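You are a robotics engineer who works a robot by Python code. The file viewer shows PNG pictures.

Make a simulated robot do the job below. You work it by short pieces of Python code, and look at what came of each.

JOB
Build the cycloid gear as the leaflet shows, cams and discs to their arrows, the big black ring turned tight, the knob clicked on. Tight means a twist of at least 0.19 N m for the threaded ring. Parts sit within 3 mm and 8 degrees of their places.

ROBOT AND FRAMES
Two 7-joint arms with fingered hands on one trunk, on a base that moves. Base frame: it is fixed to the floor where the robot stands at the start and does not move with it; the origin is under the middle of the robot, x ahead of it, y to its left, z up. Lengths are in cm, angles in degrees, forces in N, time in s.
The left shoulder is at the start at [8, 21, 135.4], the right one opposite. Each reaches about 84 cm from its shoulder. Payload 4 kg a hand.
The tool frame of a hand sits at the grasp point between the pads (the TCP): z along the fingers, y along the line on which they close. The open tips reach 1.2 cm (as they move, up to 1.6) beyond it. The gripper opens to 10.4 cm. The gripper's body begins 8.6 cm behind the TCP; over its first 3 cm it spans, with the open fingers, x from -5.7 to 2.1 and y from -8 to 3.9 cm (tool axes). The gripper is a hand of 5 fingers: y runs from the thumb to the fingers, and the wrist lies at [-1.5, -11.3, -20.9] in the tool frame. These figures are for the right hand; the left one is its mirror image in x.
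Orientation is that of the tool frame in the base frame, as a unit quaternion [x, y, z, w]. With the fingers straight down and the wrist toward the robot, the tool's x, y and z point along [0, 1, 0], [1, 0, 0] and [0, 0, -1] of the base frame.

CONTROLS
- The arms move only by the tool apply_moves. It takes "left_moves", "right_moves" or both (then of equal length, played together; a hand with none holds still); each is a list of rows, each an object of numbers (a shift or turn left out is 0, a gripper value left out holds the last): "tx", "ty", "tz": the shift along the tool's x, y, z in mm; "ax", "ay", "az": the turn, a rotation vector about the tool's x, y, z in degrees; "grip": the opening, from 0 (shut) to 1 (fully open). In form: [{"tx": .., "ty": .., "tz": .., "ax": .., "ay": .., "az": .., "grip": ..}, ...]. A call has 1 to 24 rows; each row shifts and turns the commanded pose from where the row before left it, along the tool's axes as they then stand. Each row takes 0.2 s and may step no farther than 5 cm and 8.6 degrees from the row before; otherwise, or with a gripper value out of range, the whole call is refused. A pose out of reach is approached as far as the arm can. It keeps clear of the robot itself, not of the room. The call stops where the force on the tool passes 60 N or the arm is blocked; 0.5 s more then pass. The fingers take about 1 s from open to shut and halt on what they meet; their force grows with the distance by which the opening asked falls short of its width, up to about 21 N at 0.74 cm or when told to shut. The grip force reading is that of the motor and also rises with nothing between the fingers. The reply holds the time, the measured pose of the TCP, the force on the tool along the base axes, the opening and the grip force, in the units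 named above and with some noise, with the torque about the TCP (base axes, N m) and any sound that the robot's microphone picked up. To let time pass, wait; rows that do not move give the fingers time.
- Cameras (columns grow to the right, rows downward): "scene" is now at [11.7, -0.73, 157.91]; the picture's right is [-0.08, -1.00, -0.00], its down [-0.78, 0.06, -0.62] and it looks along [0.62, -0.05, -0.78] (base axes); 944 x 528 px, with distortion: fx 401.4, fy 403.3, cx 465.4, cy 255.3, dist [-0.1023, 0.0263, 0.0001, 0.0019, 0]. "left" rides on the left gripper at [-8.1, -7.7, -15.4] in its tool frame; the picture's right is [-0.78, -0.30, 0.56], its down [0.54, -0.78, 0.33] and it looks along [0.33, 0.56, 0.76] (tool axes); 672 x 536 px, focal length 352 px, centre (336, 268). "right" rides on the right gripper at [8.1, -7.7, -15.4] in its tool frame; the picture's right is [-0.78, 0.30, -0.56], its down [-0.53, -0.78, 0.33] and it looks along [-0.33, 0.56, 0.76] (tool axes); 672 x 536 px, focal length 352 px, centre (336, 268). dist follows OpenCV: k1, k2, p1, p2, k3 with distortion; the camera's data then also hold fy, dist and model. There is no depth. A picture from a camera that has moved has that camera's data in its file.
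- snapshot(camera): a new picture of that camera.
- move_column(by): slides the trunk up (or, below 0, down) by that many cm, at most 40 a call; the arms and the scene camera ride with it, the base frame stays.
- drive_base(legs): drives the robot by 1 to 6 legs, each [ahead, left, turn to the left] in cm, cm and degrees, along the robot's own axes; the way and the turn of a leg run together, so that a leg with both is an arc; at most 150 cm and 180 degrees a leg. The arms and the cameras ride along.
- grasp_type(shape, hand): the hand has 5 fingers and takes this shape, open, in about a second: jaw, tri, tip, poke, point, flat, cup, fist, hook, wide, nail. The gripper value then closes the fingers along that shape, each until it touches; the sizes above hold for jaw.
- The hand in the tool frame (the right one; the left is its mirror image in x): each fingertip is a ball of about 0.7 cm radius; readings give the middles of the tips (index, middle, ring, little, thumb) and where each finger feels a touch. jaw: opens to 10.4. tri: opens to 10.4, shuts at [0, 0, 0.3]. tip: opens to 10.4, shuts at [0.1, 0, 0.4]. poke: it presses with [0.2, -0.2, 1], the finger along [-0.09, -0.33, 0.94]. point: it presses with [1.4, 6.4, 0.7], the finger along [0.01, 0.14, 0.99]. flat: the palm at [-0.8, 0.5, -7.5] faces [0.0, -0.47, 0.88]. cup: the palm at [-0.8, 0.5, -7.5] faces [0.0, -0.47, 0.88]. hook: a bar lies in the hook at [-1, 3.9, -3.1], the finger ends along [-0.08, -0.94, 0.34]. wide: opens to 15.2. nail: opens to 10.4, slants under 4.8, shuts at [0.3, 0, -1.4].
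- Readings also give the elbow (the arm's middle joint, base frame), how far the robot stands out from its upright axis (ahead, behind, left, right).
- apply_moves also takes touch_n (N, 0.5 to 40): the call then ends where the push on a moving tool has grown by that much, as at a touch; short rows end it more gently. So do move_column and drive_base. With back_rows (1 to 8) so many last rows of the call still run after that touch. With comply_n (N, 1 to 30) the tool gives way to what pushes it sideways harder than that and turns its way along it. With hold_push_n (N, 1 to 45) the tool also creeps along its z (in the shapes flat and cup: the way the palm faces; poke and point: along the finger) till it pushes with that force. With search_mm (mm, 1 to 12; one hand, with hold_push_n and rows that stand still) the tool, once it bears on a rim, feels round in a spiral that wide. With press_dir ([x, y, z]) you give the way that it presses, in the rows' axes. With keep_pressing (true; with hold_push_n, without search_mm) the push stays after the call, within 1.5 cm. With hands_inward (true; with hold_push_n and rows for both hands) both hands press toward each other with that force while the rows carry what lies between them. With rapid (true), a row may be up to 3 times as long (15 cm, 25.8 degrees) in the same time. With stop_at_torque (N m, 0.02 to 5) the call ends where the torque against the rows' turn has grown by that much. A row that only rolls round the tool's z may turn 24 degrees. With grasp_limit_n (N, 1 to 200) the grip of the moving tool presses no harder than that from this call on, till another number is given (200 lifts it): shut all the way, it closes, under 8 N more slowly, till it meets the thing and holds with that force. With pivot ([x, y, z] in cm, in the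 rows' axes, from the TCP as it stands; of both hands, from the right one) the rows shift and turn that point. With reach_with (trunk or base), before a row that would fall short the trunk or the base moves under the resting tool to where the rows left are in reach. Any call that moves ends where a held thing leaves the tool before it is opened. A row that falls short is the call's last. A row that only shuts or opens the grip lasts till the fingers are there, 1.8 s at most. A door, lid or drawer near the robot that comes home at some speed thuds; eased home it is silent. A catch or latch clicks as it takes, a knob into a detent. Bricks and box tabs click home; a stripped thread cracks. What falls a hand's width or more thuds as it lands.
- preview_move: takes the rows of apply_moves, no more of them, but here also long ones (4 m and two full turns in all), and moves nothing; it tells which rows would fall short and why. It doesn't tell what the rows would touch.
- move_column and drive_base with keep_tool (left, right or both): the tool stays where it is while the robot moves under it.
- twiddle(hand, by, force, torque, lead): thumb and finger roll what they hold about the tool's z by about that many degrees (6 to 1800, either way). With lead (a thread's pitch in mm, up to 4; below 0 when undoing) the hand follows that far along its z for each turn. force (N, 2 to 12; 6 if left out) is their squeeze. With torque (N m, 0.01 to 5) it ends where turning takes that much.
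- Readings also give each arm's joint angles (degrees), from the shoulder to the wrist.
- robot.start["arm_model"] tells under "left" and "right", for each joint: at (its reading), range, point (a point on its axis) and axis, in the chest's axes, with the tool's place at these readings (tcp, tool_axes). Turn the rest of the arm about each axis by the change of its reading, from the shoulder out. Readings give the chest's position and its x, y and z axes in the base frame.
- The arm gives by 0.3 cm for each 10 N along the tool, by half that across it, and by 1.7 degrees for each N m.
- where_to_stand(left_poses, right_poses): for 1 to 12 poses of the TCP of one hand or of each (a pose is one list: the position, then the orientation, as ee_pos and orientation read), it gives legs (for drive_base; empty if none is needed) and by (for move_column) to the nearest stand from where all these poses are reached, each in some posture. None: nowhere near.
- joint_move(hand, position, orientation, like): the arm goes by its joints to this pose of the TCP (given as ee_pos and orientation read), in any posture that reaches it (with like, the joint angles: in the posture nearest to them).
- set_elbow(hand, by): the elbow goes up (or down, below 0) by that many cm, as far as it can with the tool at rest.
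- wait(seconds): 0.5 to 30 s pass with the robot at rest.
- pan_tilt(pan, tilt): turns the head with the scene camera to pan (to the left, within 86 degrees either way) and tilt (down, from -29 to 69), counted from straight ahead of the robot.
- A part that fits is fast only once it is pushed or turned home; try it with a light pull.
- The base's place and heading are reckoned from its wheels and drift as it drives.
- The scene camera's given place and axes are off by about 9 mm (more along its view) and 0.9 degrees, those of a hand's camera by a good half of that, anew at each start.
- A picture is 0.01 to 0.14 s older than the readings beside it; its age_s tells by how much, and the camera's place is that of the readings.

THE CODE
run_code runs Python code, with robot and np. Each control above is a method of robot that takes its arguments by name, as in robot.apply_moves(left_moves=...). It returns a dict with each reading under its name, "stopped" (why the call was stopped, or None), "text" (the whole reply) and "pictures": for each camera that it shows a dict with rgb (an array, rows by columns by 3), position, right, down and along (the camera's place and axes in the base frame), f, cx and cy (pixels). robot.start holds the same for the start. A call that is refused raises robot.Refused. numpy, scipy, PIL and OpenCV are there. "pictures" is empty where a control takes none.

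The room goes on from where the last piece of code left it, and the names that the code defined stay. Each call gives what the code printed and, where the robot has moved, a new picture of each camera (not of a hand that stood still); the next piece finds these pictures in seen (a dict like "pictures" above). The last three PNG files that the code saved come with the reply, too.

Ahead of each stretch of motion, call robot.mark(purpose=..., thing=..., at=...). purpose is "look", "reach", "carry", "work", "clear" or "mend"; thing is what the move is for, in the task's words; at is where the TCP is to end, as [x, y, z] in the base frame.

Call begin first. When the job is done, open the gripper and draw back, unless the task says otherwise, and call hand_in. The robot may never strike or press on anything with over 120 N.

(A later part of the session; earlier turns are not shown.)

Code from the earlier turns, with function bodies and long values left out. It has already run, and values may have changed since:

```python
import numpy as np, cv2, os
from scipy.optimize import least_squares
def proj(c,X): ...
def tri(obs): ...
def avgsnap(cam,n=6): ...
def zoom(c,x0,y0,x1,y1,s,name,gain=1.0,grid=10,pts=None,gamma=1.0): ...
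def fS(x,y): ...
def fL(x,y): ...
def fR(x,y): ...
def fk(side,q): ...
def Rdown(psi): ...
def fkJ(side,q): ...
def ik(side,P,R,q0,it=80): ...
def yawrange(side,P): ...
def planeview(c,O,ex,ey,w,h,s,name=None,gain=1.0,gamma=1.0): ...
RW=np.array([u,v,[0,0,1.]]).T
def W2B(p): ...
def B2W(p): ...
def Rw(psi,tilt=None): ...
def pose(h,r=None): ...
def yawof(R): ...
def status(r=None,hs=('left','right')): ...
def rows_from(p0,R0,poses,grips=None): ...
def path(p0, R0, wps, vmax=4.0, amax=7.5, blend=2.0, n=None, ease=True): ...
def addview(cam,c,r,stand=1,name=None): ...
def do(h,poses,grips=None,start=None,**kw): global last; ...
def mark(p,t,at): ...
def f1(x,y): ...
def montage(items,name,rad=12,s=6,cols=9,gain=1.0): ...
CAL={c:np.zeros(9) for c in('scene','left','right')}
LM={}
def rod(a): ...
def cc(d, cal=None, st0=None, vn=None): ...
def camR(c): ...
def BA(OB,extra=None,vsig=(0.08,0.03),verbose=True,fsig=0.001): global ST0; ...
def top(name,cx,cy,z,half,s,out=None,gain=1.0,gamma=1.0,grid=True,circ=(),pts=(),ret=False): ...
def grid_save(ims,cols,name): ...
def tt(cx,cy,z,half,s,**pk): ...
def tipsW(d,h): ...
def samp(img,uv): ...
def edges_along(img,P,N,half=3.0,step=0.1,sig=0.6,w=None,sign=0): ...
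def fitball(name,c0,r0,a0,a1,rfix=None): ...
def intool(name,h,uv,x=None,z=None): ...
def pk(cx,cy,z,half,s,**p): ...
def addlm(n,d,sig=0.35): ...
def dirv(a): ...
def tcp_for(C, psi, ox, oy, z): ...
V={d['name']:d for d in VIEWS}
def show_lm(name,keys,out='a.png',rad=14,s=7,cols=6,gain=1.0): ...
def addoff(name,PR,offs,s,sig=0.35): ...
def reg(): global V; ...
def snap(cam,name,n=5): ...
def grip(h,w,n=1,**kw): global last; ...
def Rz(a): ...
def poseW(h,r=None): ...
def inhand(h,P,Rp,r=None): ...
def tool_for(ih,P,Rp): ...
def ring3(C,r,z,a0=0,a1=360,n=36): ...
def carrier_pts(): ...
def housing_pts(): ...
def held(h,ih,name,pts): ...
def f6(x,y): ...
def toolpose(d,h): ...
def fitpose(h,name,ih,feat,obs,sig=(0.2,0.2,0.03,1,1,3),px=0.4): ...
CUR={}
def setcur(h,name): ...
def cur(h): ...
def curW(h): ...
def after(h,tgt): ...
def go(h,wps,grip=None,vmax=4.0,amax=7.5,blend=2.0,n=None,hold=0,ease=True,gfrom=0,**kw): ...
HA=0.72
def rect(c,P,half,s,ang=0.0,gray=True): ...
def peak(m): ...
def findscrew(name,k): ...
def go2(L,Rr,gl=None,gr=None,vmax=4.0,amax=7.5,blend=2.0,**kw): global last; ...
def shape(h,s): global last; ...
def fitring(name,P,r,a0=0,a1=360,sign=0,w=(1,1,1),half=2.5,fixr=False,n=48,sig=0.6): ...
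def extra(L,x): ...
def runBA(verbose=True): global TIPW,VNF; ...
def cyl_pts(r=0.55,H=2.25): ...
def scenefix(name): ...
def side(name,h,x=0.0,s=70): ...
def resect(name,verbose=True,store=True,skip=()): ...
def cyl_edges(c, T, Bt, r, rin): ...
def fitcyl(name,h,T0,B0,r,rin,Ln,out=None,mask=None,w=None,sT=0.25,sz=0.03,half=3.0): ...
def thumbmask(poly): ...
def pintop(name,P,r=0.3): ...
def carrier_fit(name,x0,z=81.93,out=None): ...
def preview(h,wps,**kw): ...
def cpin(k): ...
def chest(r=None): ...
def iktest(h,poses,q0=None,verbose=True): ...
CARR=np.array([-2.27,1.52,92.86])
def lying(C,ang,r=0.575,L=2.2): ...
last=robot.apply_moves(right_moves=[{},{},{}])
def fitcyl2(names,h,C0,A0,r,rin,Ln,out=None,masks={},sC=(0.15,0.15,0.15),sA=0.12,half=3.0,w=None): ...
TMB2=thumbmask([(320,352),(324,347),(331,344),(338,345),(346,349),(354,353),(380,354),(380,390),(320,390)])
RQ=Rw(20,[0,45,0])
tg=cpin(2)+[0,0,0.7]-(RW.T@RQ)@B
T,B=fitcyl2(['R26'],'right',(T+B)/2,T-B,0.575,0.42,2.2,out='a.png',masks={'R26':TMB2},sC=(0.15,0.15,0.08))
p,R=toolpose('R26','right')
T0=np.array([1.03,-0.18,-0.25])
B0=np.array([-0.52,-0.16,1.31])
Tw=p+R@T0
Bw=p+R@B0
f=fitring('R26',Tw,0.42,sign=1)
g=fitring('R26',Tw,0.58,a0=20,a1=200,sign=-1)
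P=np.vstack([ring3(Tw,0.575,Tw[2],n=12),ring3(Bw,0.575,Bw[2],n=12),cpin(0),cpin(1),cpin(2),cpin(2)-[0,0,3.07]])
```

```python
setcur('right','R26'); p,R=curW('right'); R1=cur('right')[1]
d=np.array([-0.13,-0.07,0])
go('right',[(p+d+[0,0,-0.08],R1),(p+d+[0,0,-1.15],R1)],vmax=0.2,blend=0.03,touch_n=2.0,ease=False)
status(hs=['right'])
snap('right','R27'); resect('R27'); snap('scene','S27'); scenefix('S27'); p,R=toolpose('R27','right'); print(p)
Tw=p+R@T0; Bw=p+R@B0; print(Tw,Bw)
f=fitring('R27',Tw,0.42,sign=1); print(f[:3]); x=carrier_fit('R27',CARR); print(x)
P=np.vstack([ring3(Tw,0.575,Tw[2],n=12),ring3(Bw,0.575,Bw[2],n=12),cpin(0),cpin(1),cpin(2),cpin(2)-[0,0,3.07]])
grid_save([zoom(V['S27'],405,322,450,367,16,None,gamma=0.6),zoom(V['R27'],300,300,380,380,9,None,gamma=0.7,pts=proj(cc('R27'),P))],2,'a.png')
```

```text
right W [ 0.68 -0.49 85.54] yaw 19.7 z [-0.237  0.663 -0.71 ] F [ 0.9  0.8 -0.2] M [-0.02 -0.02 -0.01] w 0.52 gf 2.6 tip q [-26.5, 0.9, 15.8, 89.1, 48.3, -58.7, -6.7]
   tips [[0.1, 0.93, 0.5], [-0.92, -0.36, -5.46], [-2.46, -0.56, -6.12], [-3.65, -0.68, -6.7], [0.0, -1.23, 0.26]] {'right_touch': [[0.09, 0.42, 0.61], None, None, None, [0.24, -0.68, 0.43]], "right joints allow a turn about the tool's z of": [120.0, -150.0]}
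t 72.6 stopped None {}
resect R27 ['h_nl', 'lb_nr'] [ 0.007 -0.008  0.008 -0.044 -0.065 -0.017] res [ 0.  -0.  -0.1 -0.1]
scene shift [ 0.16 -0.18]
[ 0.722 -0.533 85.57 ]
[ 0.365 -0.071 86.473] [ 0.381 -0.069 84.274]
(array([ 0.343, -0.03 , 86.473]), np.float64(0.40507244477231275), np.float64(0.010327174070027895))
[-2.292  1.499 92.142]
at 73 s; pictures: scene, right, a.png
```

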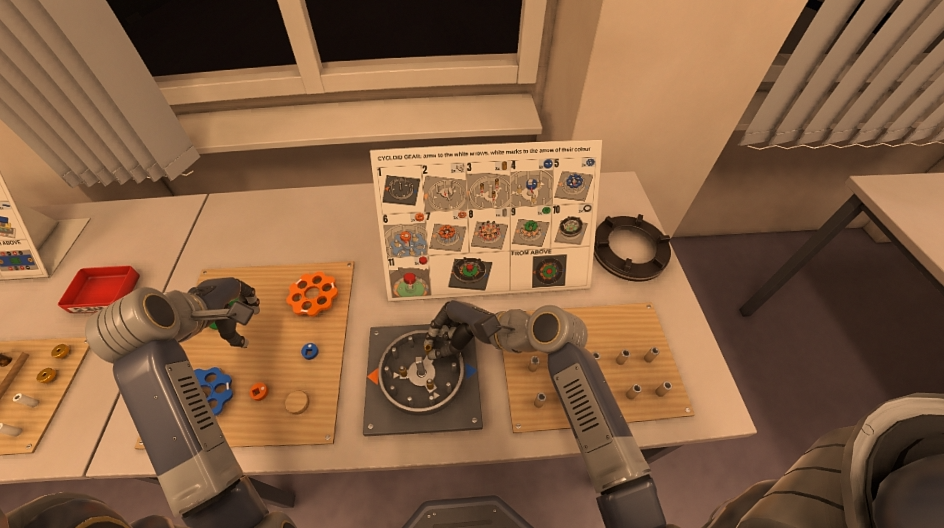

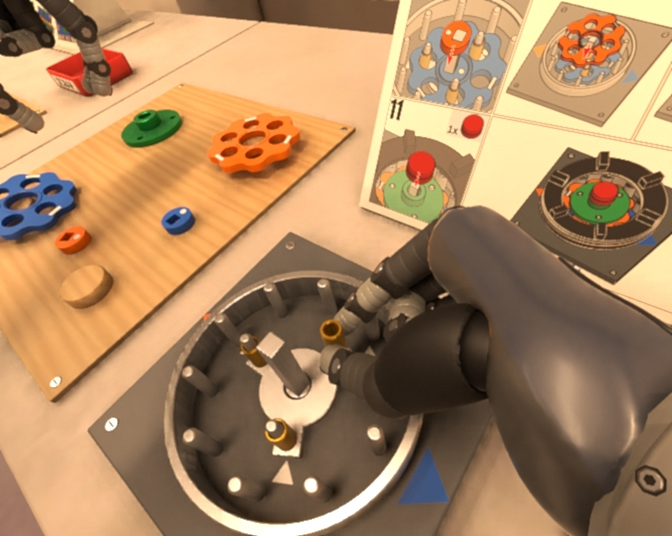

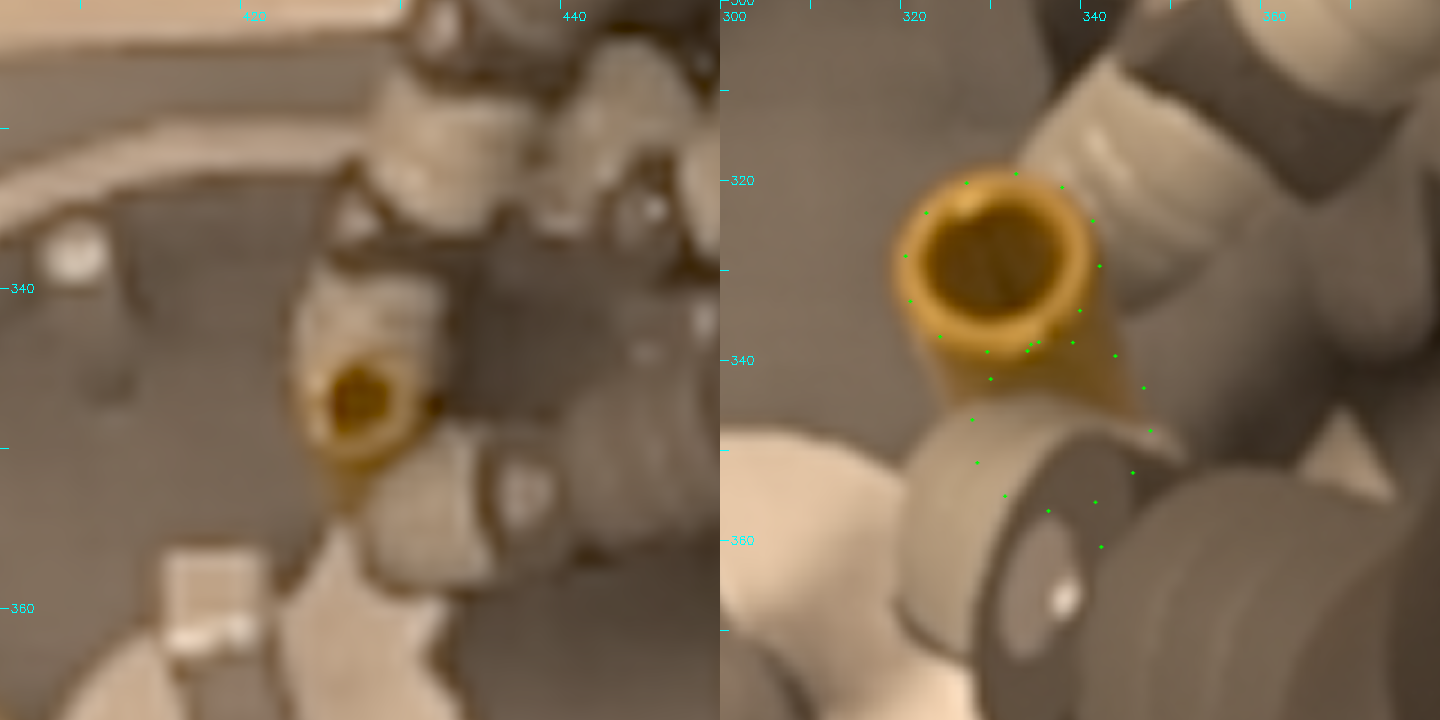

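```python
setcur('right','R27'); p,R=curW('right'); R1=cur('right')[1]
go('right',[(p+[-0.02,-0.08,-0.45],R1)],vmax=0.2,touch_n=2.0,ease=False)
status(hs=['right'])
mark('clear','first bush',p+[0,0,5])
grip('right',2.0)
p,R=curW('right')
go('right',[(p+[0,0,4.5],R1)],vmax=2.0)
status(hs=['right'])
snap('right','R28'); resect('R28'); print(carrier_fit('R28',CARR,out='a.png'))
```

```text
right W [ 0.68 -0.66 85.06] yaw 19.9 z [-0.24   0.662 -0.71 ] F [ 0.2 -0.7 -0.8] M [-0.   -0.01  0.  ] w 0.52 gf 2.5 tip q [-26.4, 0.7, 15.7, 88.3, 48.8, -58.2, -7.5]
   tips [[0.1, 0.93, 0.5], [-0.92, -0.36, -5.46], [-2.46, -0.56, -6.12], [-3.65, -0.68, -6.7], [0.0, -1.23, 0.26]] {'right_touch': [[0.23, 0.36, 0.5], None, None, None, [0.23, -0.72, 0.32]], "right joints allow a turn about the tool's z of": [120.0, -150.0]}
t 73.6 stopped None {}
right W [ 0.61 -0.52 89.75] yaw 19.9 z [-0.239  0.663 -0.71 ] F [ 1.3 -0.4  0.5] M [-0.01  0.03 -0.02] w 1.85 gf 0.1 tip q [-26.1, 1.8, 15.5, 96.3, 44.9, -64.3, -0.1]
   tips [[-0.01, 1.71, 0.37], [-0.86, -0.5, -4.74], [-2.43, -0.72, -5.56], [-3.72, -0.74, -6.17], [0.02, -1.75, 0.33]] {"right joints allow a turn about the tool's z of": [100.0, -170.0]}
t 76.5 stopped None {}
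resect R28 ['h_fl', 'h_nl', 'lb_nr'] [-0.019 -0.002  0.003  0.01   0.124 -0.065] res [ 0.6  0.5 -0.   0.  -0.1 -0. ]
[-2.319  1.508 91.611]
at 77 s; pictures: scene, right, a.png
```

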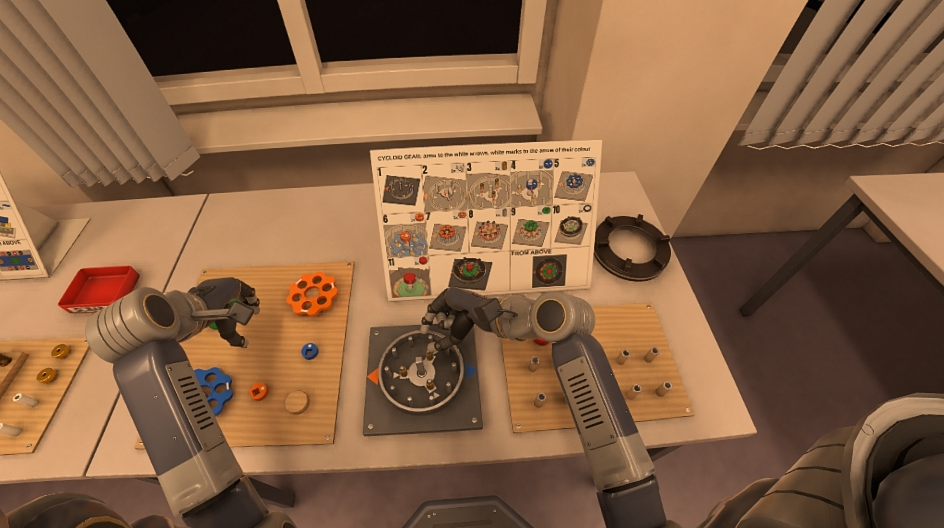

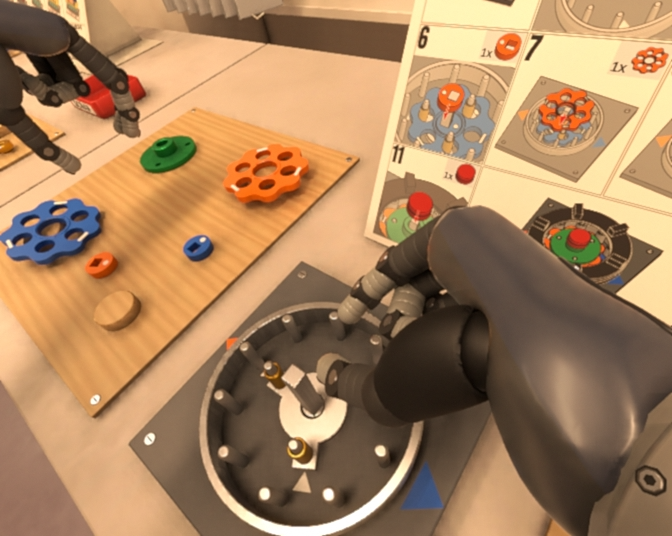

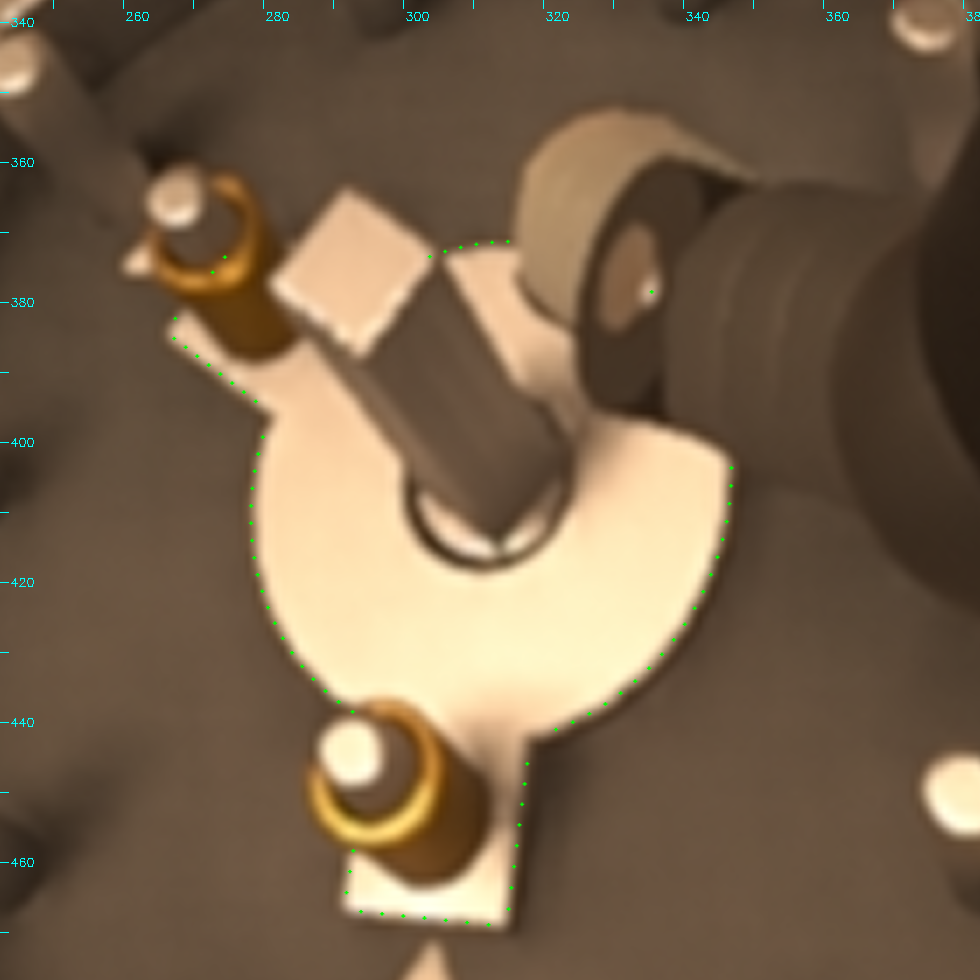

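```python
CARR=np.array([-2.30,1.49,91.6])
runBA(False); HC=np.mean([LM[k][:2] for k in('h_fl','h_fr','h_nl','h_nr')],0); print(HC,LM['h_fl'],LM['lb_nr']); print(CAL)
def multi_ring(names,P,r,a0=0,a1=360,sign=0,w=None,half=2.5):
    # horizontal circle seen in several views: fit x,y,z,r
    x=np.r_[P,r].astype(float)
    for it in range(4):
        D=[]
        for nm in names:
            c=cc(nm); X=ring3(x[:2],x[3],x[2],a0,a1,48); Xo=ring3(x[:2],x[3]+0.01,x[2],a0,a1,48)
            U=proj(c,X); T=proj(c,X+np.cross([0,0,1],Xo-X))-U; N=np.c_[T[:,1],-T[:,0]]; N/=np.linalg.norm(N,axis=1)[:,None]
            E,m,ok=edges_along(c['f32'],U,N,half=half if it<2 else 1.5,w=w)
            D.append((c,E,N,ok*np.clip(m/8,0,1)))
        f=lambda y:np.concatenate([wt*np.sum((proj(c,ring3(y[:2],y[3],y[2],a0,a1,48))-E)*N,1)/0.5 for c,E,N,wt in D])
        x=least_squares(f,x,loss='cauchy').x
    return x
grid_save([top(k,3.0,22.5,81.5,2.5,90) for k in('L3','L4','L5','L10','R20','R27')],3,'a.png')
grid_save([top(k,-4.4,30.3,81.5,2.5,90) for k in('L0','L4','L10','R27','R28','S26')],3,'b.png')
grid_save([top(k,15.5,23.3,81.5,6.5,38) for k in('L3','L4','L10','R21','R27','S26')],3,'c.png')
```

```text
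[-2.281  1.485] [ 6.326 10.278 81.427] [-12.444  17.372  80.63 ]
{'scene': array([-0.368, -0.255, -0.032,  0.243,  0.14 , -0.557, -0.   , -0.04 , -0.015]), 'left': array([ 0.34 ,  0.106, -0.233,  0.304,  0.264, -0.563, -0.   ,  0.044,  0.021]), 'right': array([-0.03 , -0.686, -0.347, -0.348, -0.206, -0.225, -0.   , -0.385, -0.301])}
at 77 s; pictures: a.png, b.png, c.png
```

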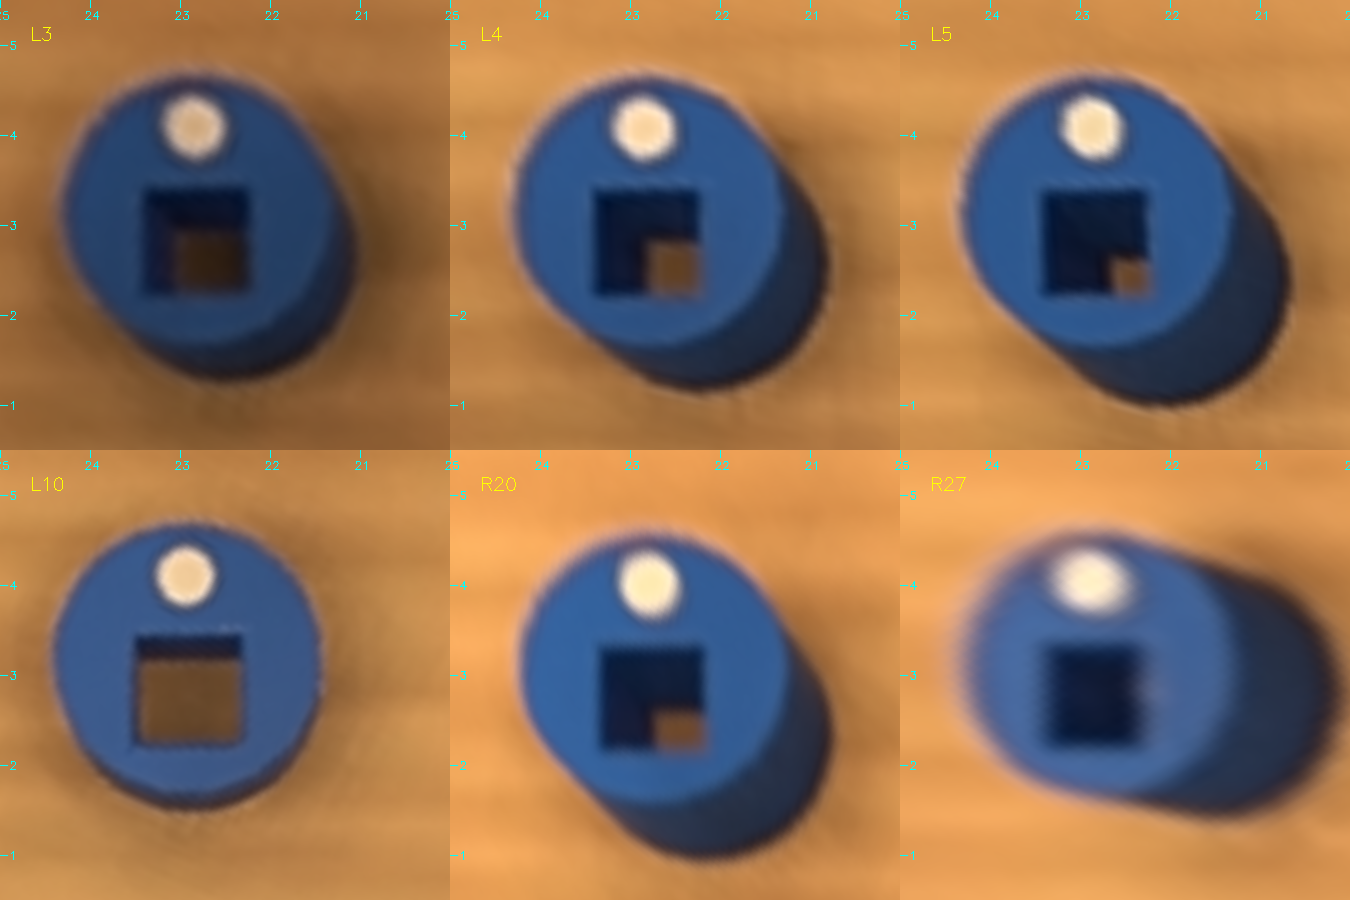

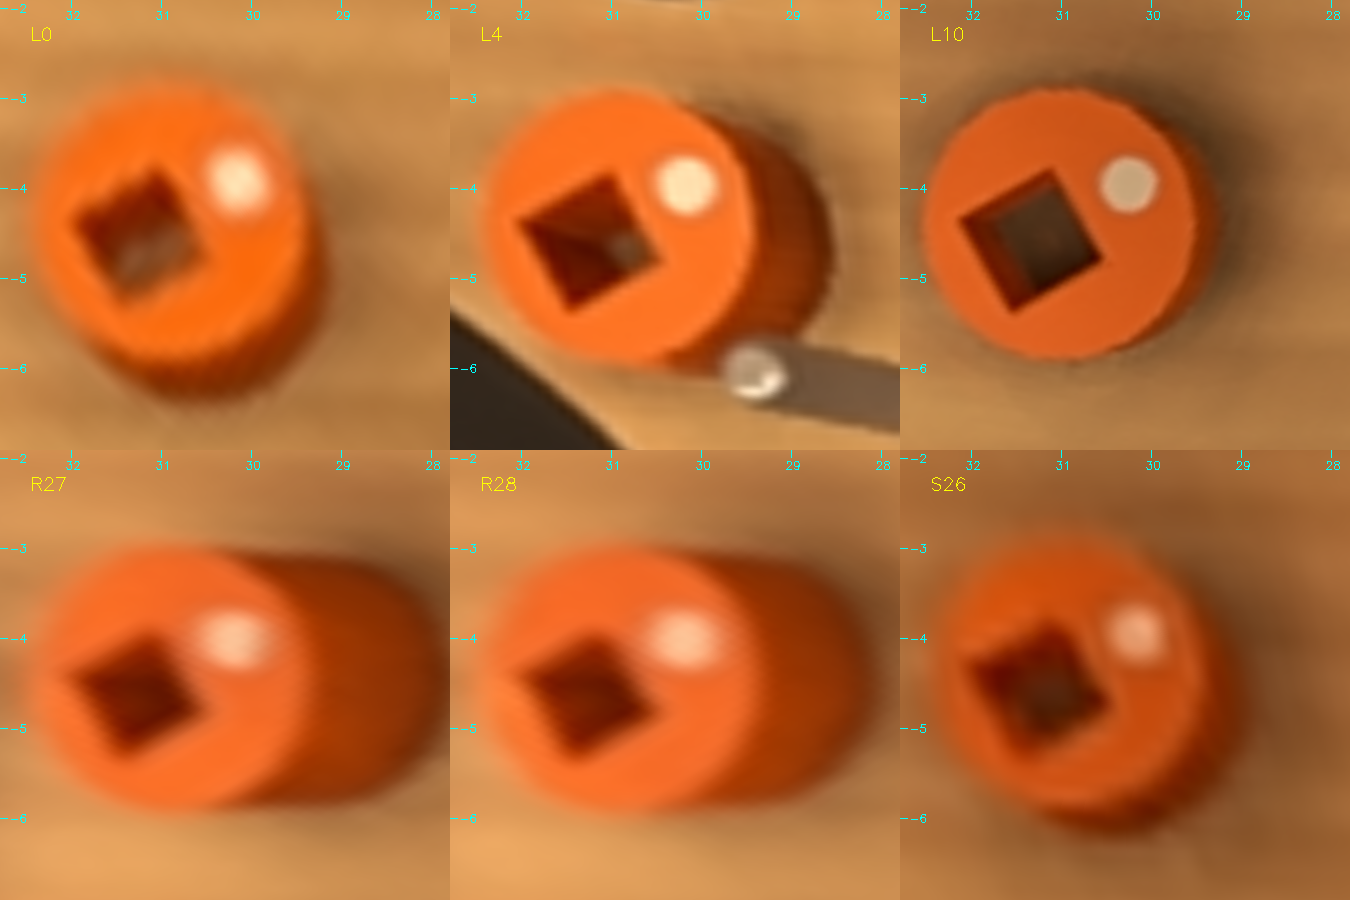

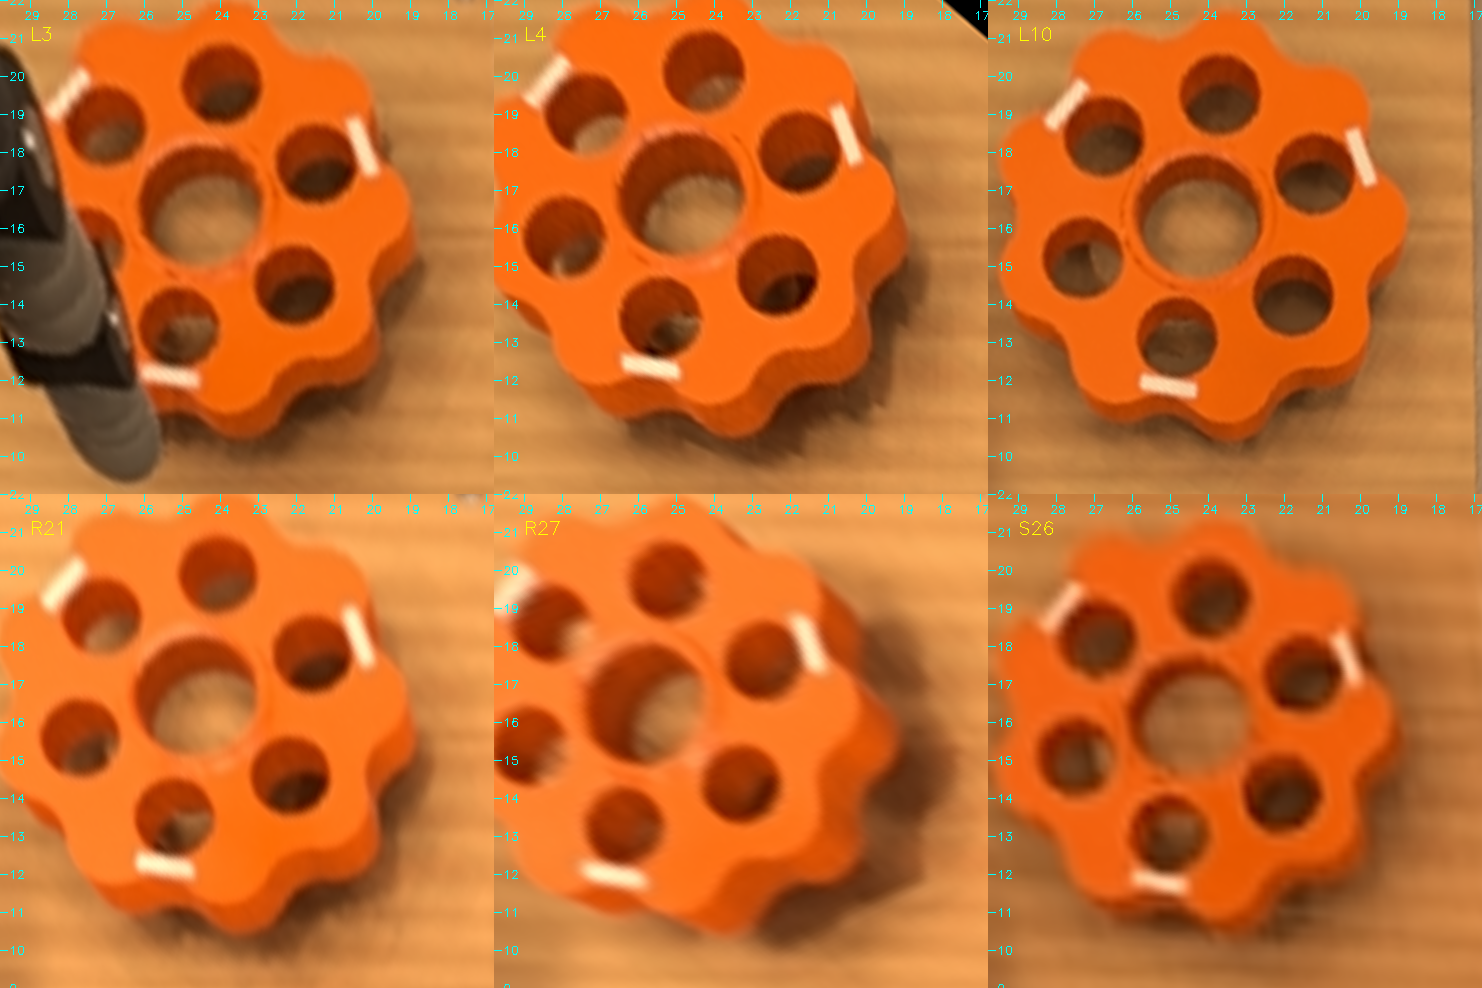

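```python
def cam_fit(name,P,Rp,out=None,free=(0.2,0.2,0.02,0.3,0.3,5),half=3.0,mask=None,bottom=False):
    # cam: origin at middle of the top face, +x toward the mark
    Pt=[];Tn=[];Wt=[]
    for t in np.radians(np.arange(0,360,6)): Pt.append([1.5*np.cos(t),1.5*np.sin(t),0]); Tn.append([-np.sin(t),np.cos(t),0]); Wt.append(0.8)
    for t in np.radians(np.arange(0,360,20)): Pt.append([0.95+0.325*np.cos(t),0.325*np.sin(t),0.01]); Tn.append([-np.sin(t),np.cos(t),0]); Wt.append(1)
    for k in range(4):
        for s_ in np.linspace(-0.45,0.45,9): Pt.append(np.array([-0.35,0,0])+Rz(90*k)@[0.59,s_,0]); Tn.append(Rz(90*k)@[0,1,0]); Wt.append(1)
    return edge_fit(name,P,Rp,np.array(Pt),np.array(Tn),np.array(Wt),free,out,half,mask)
def edge_fit(name,P,Rp,Pt,Tn,Wt,free,out=None,half=3.0,mask=None,w=None,ret=False):
    names=[name] if isinstance(name,str) else name; cs=[cc(n) for n in names]; x=np.zeros(6); P=np.array(P,float); free=np.array(free,float)
    def model(x,c):
        Q=rod(x[3:])@Rp; X=P+x[:3]+Pt@Q.T; U=proj(c,X); t=proj(c,X+0.01*Tn@Q.T)-U; N=np.c_[t[:,1],-t[:,0]]
        return U,N/np.linalg.norm(N,axis=1)[:,None]
    for it in range(6):
        D=[]
        for n,c in zip(names,cs):
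            U,N=model(x,c); E,m,ok=edges_along(c['f32'],U,N,half=half if it<3 else 1.6,w=w)
            Hh,Ww=c['rgb'].shape[:2]; ok&=(U[:,0]>3)&(U[:,0]<Ww-4)&(U[:,1]>3)&(U[:,1]<Hh-4)
            if mask is not None and V[n]['cam']!='scene': ok&=~mask(U)
            D.append((c,E,N,Wt*ok*np.clip(m/8,0,1)))
        def f(y):
            e=np.concatenate([np.sum((model(y,c)[0]-E)*N,1)/0.5 for c,E,N,wt in D]); wt=np.concatenate([d[3] for d in D])
            return np.r_[0.5*wt*np.sign(e)*np.sqrt(np.log1p(e*e)),y/free]
        x=least_squares(f,x).x
    if out is not None:
        ims=[]
        for n,(c,E,N,wt) in zip(names,D):
            U=model(x,c)[0]; mid=(U.max(0)+U.min(0))/2; hw=abs(U-mid).max()*1.15+8; sz=900 if len(names)==1 else 700
            ims.append(zoom(V[n],mid[0]-hw,mid[1]-hw,mid[0]+hw,mid[1]+hw,sz/(2*hw),None,gamma=0.8,pts=U[wt>0.15]))
        grid_save(ims,min(2,len(ims)),out)
    Q=rod(x[3:])@Rp; P=P+x[:3]
    print(names,'P',P,'ang %.2f'%np.degrees(np.arctan2(Q[1,0],Q[0,0])),'axis',Q[:,2])
    return P,Q
BC,BQ=cam_fit(['L3','L4','L5'],[3.15,22.82,81.5],Rz(1.3),free=(0.2,0.2,0.2,0.01,0.01,5))
OC,OQ=cam_fit(['L4','R28','S26'],[-4.42,30.96,81.5],Rz(-58.8),free=(0.2,0.2,0.2,0.01,0.01,5))
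setcur('right','R28'); setcur('left','L10')
tg=tcp_for(BC,1.3,0.0,0.12,81.72)
mark('reach','blue cam',tg)
go2([(tg+[0,0,5],Rw(1.3)),(tg+[0,0,2.2],Rw(1.3))],[((0,-14,93),Rw(10,[0,22,0])),((-2,-29.5,92),Rw(0))],gl=4.4,gr=2.8,vmax=3.5)
status()
snap('left','L29'); resect('L29'); snap('scene','S29'); scenefix('S29')
p,R=toolpose('L29','left'); print(p,tg)
P,Q=cam_fit('L29',BC,BQ,out='a.png')
top('S29',*HC,81.93,8,70,'b.png',gamma=0.7)
```

```text
['L3', 'L4', 'L5'] P [ 3.165 22.836 81.483] ang 1.04 axis [0. 0. 1.]
['L4', 'R28', 'S26'] P [-4.421 30.932 81.513] ang -60.53 axis [-0.  0.  1.]
left W [ 2.98 22.45 83.85] yaw 1.1 z [ 0.001 -0.002 -1.   ] F [-0.6  0.5 -0.4] M [-0.01  0.03  0.03] w 4.45 gf 0.1 tri q [18.4, -2.7, -3.6, 102.8, 9.7, -64.1, -16.1]
   tips [[-0.87, 2.85, 0.44], [0.84, 2.88, 0.38], [2.42, -0.66, -5.58], [3.67, -0.74, -6.16], [0.04, -3.03, 0.29]] {"left joints allow a turn about the tool's z of": [200.0, -110.0]}
right W [ -2.11 -29.62  91.8 ] yaw 0.1 z [-0.002 -0.001 -1.   ] F [-0.2 -0.1  0.5] M [0.   0.   0.01] w 2.54 gf 0.2 tip q [-18.4, -10.2, 33.0, 123.8, 12.6, -78.6, -9.8]
   tips [[-0.03, 2.02, 0.46], [-0.86, -0.5, -4.74], [-2.43, -0.72, -5.56], [-3.72, -0.74, -6.17], [-0.02, -2.16, 0.32]] {"right joints allow a turn about the tool's z of": [230.0, -60.0]}
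t 79.6 stopped None {}
resect L29 ['h_fl'] [-0.002  0.009  0.004  0.105  0.034 -0.035] res [0.1 0. ]
scene shift [-0.01 -0.07]
[ 3.064 22.446 83.835] [ 3.045 22.834 81.72 ]
['L29'] P [ 3.175 22.737 81.48 ] ang 0.44 axis [0.001 0.001 1.   ]
at 80 s; pictures: scene, right, left, a.png, b.png
```

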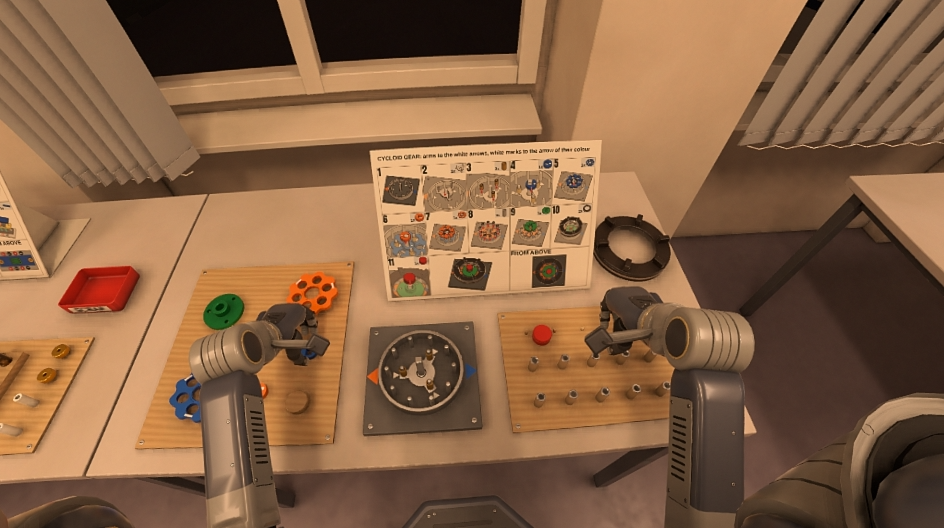

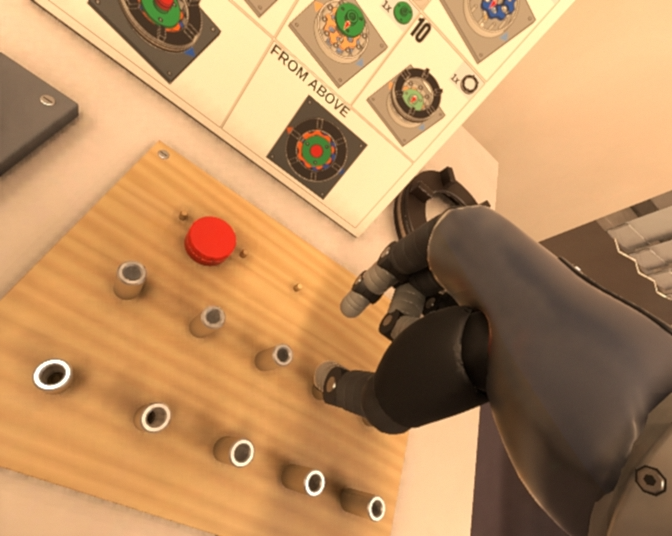

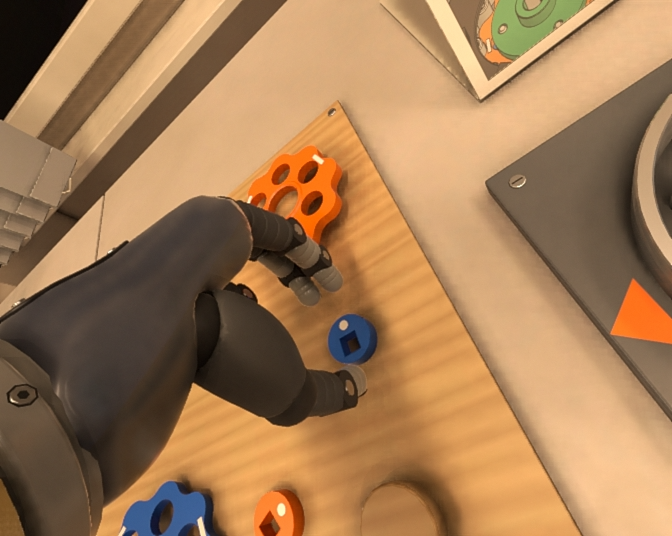

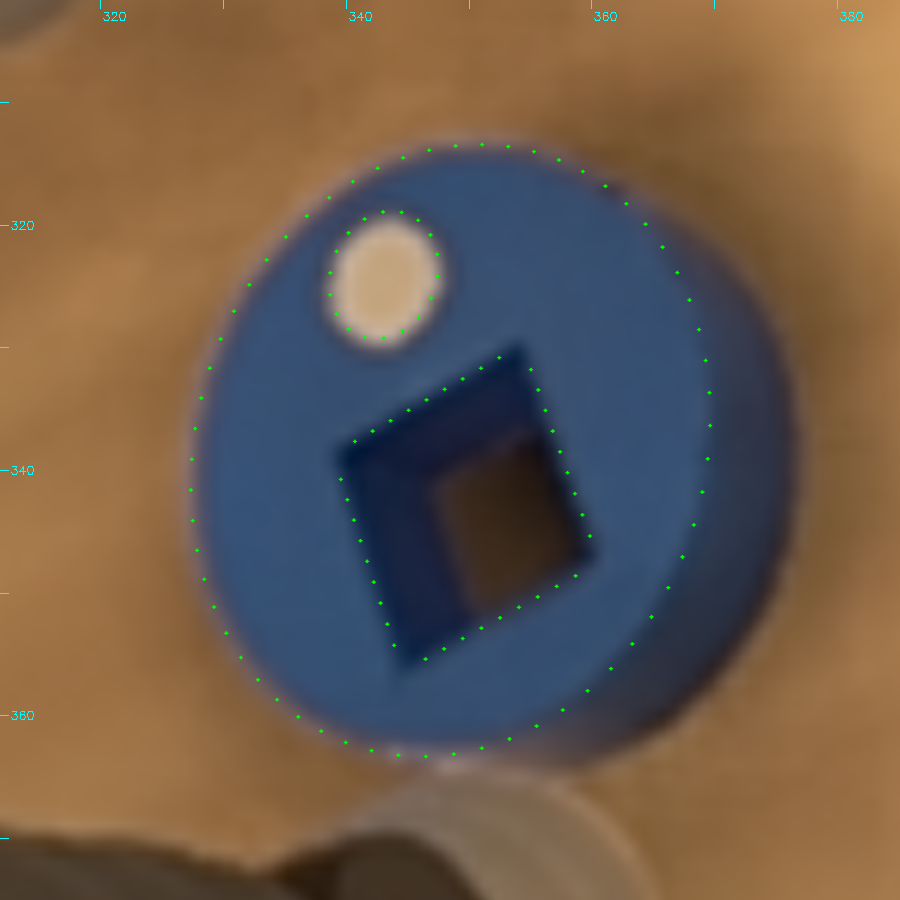

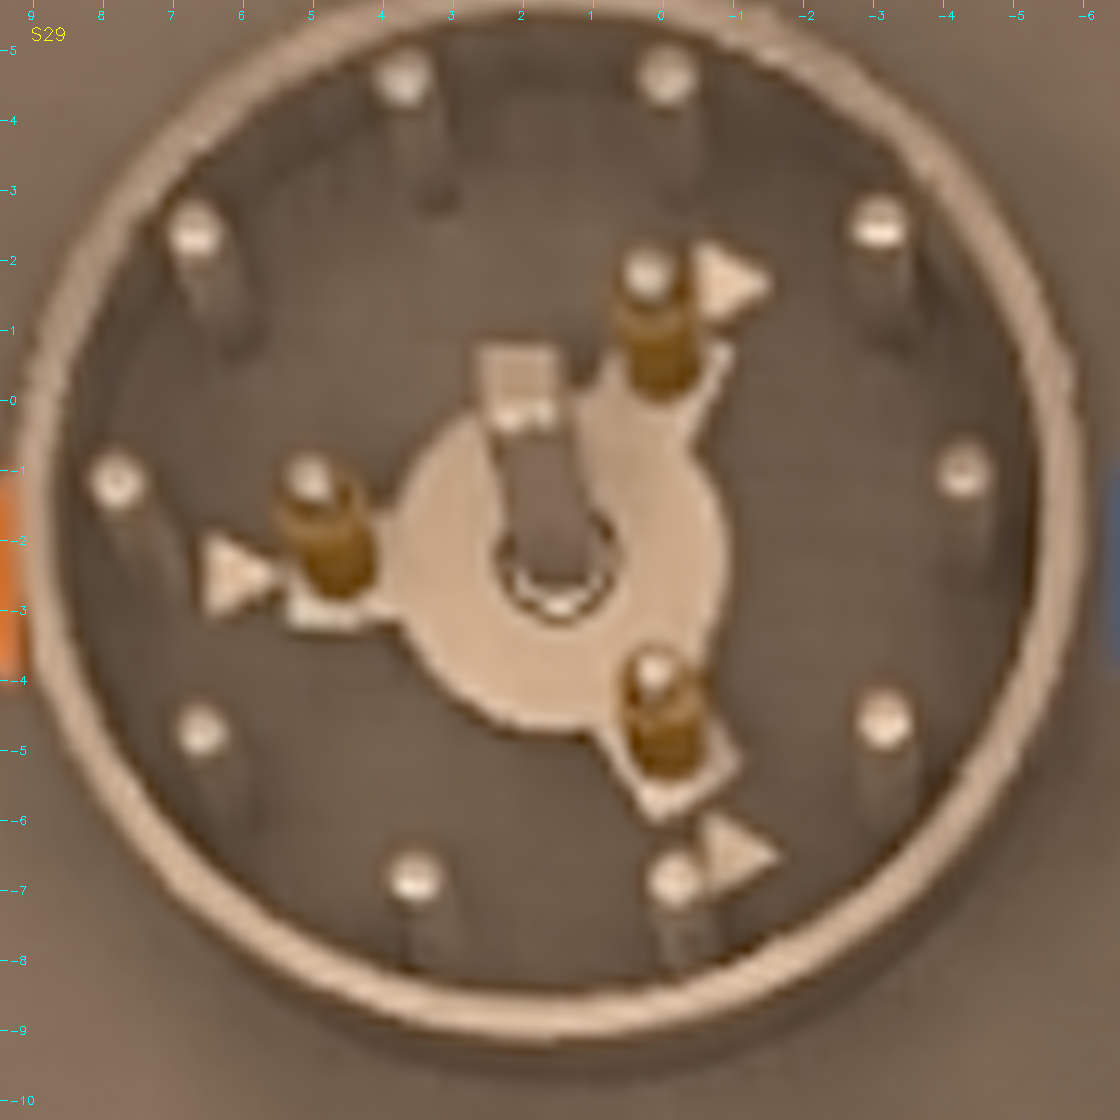

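```python
def go2(L,Rr,gl=None,gr=None,vmax=4.0,amax=7.5,blend=2.0,hold=2,**kw):
    global last
    W={'left':L,'right':Rr}; G={'left':gl,'right':gr}; st={h:cur(h) for h in W}
    n=max(len(path(*st[h],[(W2B(p),R) for p,R in W[h]],vmax,amax,blend)) for h in W)
    ps={h:path(*st[h],[(W2B(p),R) for p,R in W[h]],vmax,amax,blend,n) for h in W}
    for h in W: ps[h]+=[ps[h][-1]]*hold
    n+=hold
    rows={h:rows_from(*st[h],ps[h],None if G[h] is None else [G[h]/10.4]*n) for h in W}
    for i in range(0,n,24):
        last=robot.apply_moves(left_moves=rows['left'][i:i+24],right_moves=rows['right'][i:i+24],**kw)
        if last['stopped']: break
    for h in W: after(h,ps[h][-1])
    return last
setcur('left','L29'); R1=cur('left')[1]
tg=tcp_for(P,1.1,0.04,0.12,81.62)
go('left',[(tg+[0,0,1.3],R1),(tg,R1)],vmax=0.5,blend=0.1,touch_n=3,ease=False)
status(hs=['left'])
grip('left',0,n=3,grasp_limit_n=7)
status(hs=['left'])
snap('left','L30'); resect('L30'); p,R=toolpose('L30','left'); print(p,tg)
TMC=thumbmask([(327,360),(335,354),(347,354),(357,362),(360,400),(300,400),(300,362)])
P,Q=cam_fit('L30',BC,BQ,out='a.png',mask=TMC)
```

```text
left W [ 3.07 22.84 81.86] yaw 1.1 z [ 0.001 -0.002 -1.   ] F [0.3 0.1 2.1] M [0.   0.05 0.01] w 4.44 gf 0.0 tri q [18.6, -3.2, -3.2, 99.1, 10.6, -60.1, -17.7]
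   tips [[-0.87, 2.85, 0.44], [0.84, 2.88, 0.38], [2.42, -0.66, -5.58], [3.67, -0.74, -6.16], [0.04, -3.03, 0.29]] {'left_touch': [None, None, None, None, [-0.39, -3.35, 1.25]], "left joints allow a turn about the tool's z of": [190.0, -200.0]}
t 81.0 stopped None {}
left W [ 3.07 22.84 81.9 ] yaw 1.1 z [ 0.001 -0.002 -1.   ] F [-1.  -0.   3.1] M [-0.    0.05  0.  ] w 1.95 gf 6.8 tri q [18.6, -3.1, -3.2, 99.1, 10.5, -60.2, -17.6]
   tips [[-0.87, 1.56, 0.38], [0.77, 1.61, 0.39], [2.54, -0.73, -6.16], [3.62, -0.75, -6.77], [0.0, -2.24, 0.35]] {'left_mean force': [-1.0, -0.42, 2.92], 'left_touch': [[-0.52, 1.14, 0.41], [0.62, 1.15, 0.43], None, None, [-0.09, -1.83, 0.46]], "left joints allow a turn about the tool's z of": [190.0, -200.0]}
t 83.0 stopped None {}
resect L30 ['h_fl'] [-0.001  0.003  0.002  0.033  0.018 -0.01 ] res [0. 0.]
[ 3.01  22.778 81.881] [ 3.056 22.695 81.62 ]
['L30'] P [ 2.911 22.863 81.482] ang -0.79 axis [ 0.001 -0.     1.   ]
at 83 s; pictures: scene, left, a.png
```

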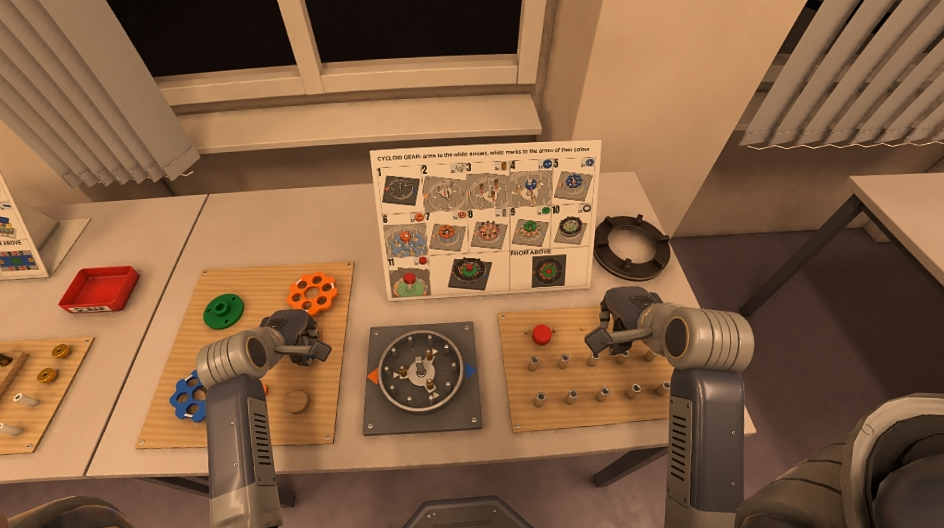

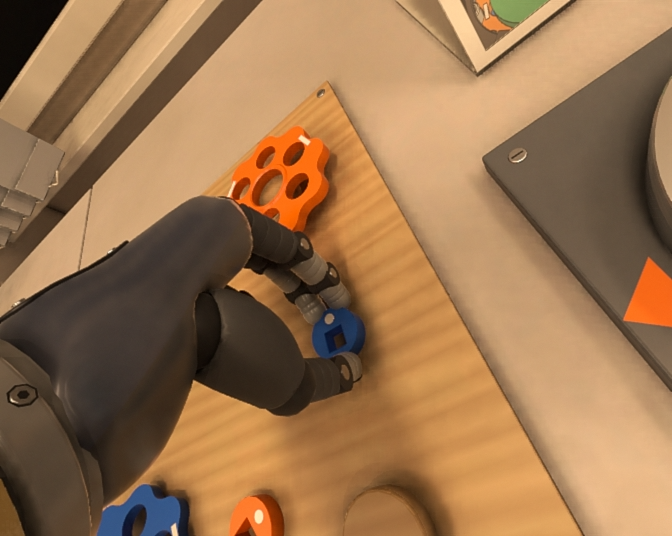

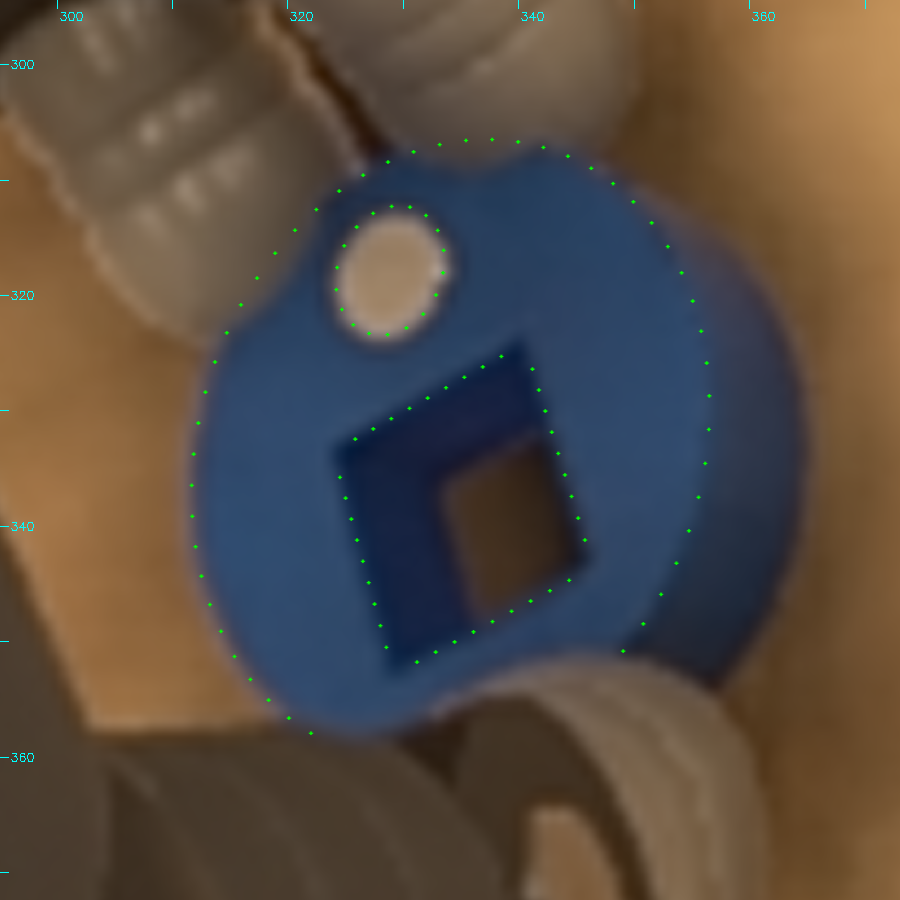

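```python
def inhandv(h,name,P,Q):
    p,R=toolpose(name,h); return R.T@(P-p),R.T@Q
def inworld(h,name,ih):
    p,R=toolpose(name,h); return p+R@ih[0],R@ih[1]
IH=inhandv('left','L30',P,Q); print(IH[0])
setcur('left','L30'); p,R=curW('left'); p[2]-=0.2; CUR['left']=(W2B(p),RW@R)
SH=np.array([*HC,87.5]); print(LM['shaft'],HC)
pt,Rt=tool_for(IH,SH+0.35*dirv(HA-90)+[0,0,1.6],Rz(HA-90))
wps=[(p+[0,0,4],RW@R),(p+[0,-4,9],Rw(-12)),(pt+[0,0,1.5],Rt),(pt,Rt)]
mark('carry','blue cam onto the shaft',pt-[0,0,4.5])
go('left',wps,vmax=2.8,amax=7.5,blend=1.2,hold=3)
status(hs=['left'])
snap('left','L31'); resect('L31'); p,R=toolpose('L31','left'); print(p,pt)
P,Q=cam_fit('L31',*inworld('left','L31',IH),out='a.png',mask=TMC,free=(0.2,0.2,0.1,3,3,5),half=4); print(inhandv('left','L31',P,Q)[0])
```

```text
[ 0.088 -0.099  0.399]
[-2.291  1.477 87.513] [-2.281  1.485]
left W [-2.44  1.19 89.7 ] yaw -87.5 z [-0.004 -0.003 -1.   ] F [-0.5 -0.4  0.2] M [ 0.01 -0.   -0.03] w 2.05 gf 7.1 tri q [5.5, 13.5, -16.4, 98.3, 40.7, -99.2, -66.7]
   tips [[-0.87, 1.56, 0.38], [0.88, 1.61, 0.38], [2.48, -0.38, -6.45], [3.66, -0.59, -7.13], [0.0, -2.24, 0.35]] {'left_mean force': [-0.22, 0.08, -0.01], 'left_touch': [[-0.68, 1.07, 0.43], [0.65, 1.18, 0.4], None, None, [0.02, -1.71, 0.3]], "left joints allow a turn about the tool's z of": [160.0, -140.0]}
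t 86.9 stopped None {}
resect L31 ['h_fr', 'h_nl', 'h_nr', 'rb_nl'] [-0.023  0.008 -0.012  0.058  0.131  0.012] res [ 0.1  0.5  0.  -0.  -0.1 -0.2  0.1  0.1]
[-2.52   1.168 89.623] [-2.358  1.034 89.499]
['L31'] P [-2.416  1.25  89.226] ang -88.08 axis [-0.012 -0.017  1.   ]
[ 0.109 -0.079  0.397]
at 87 s; pictures: scene, left, a.png
```

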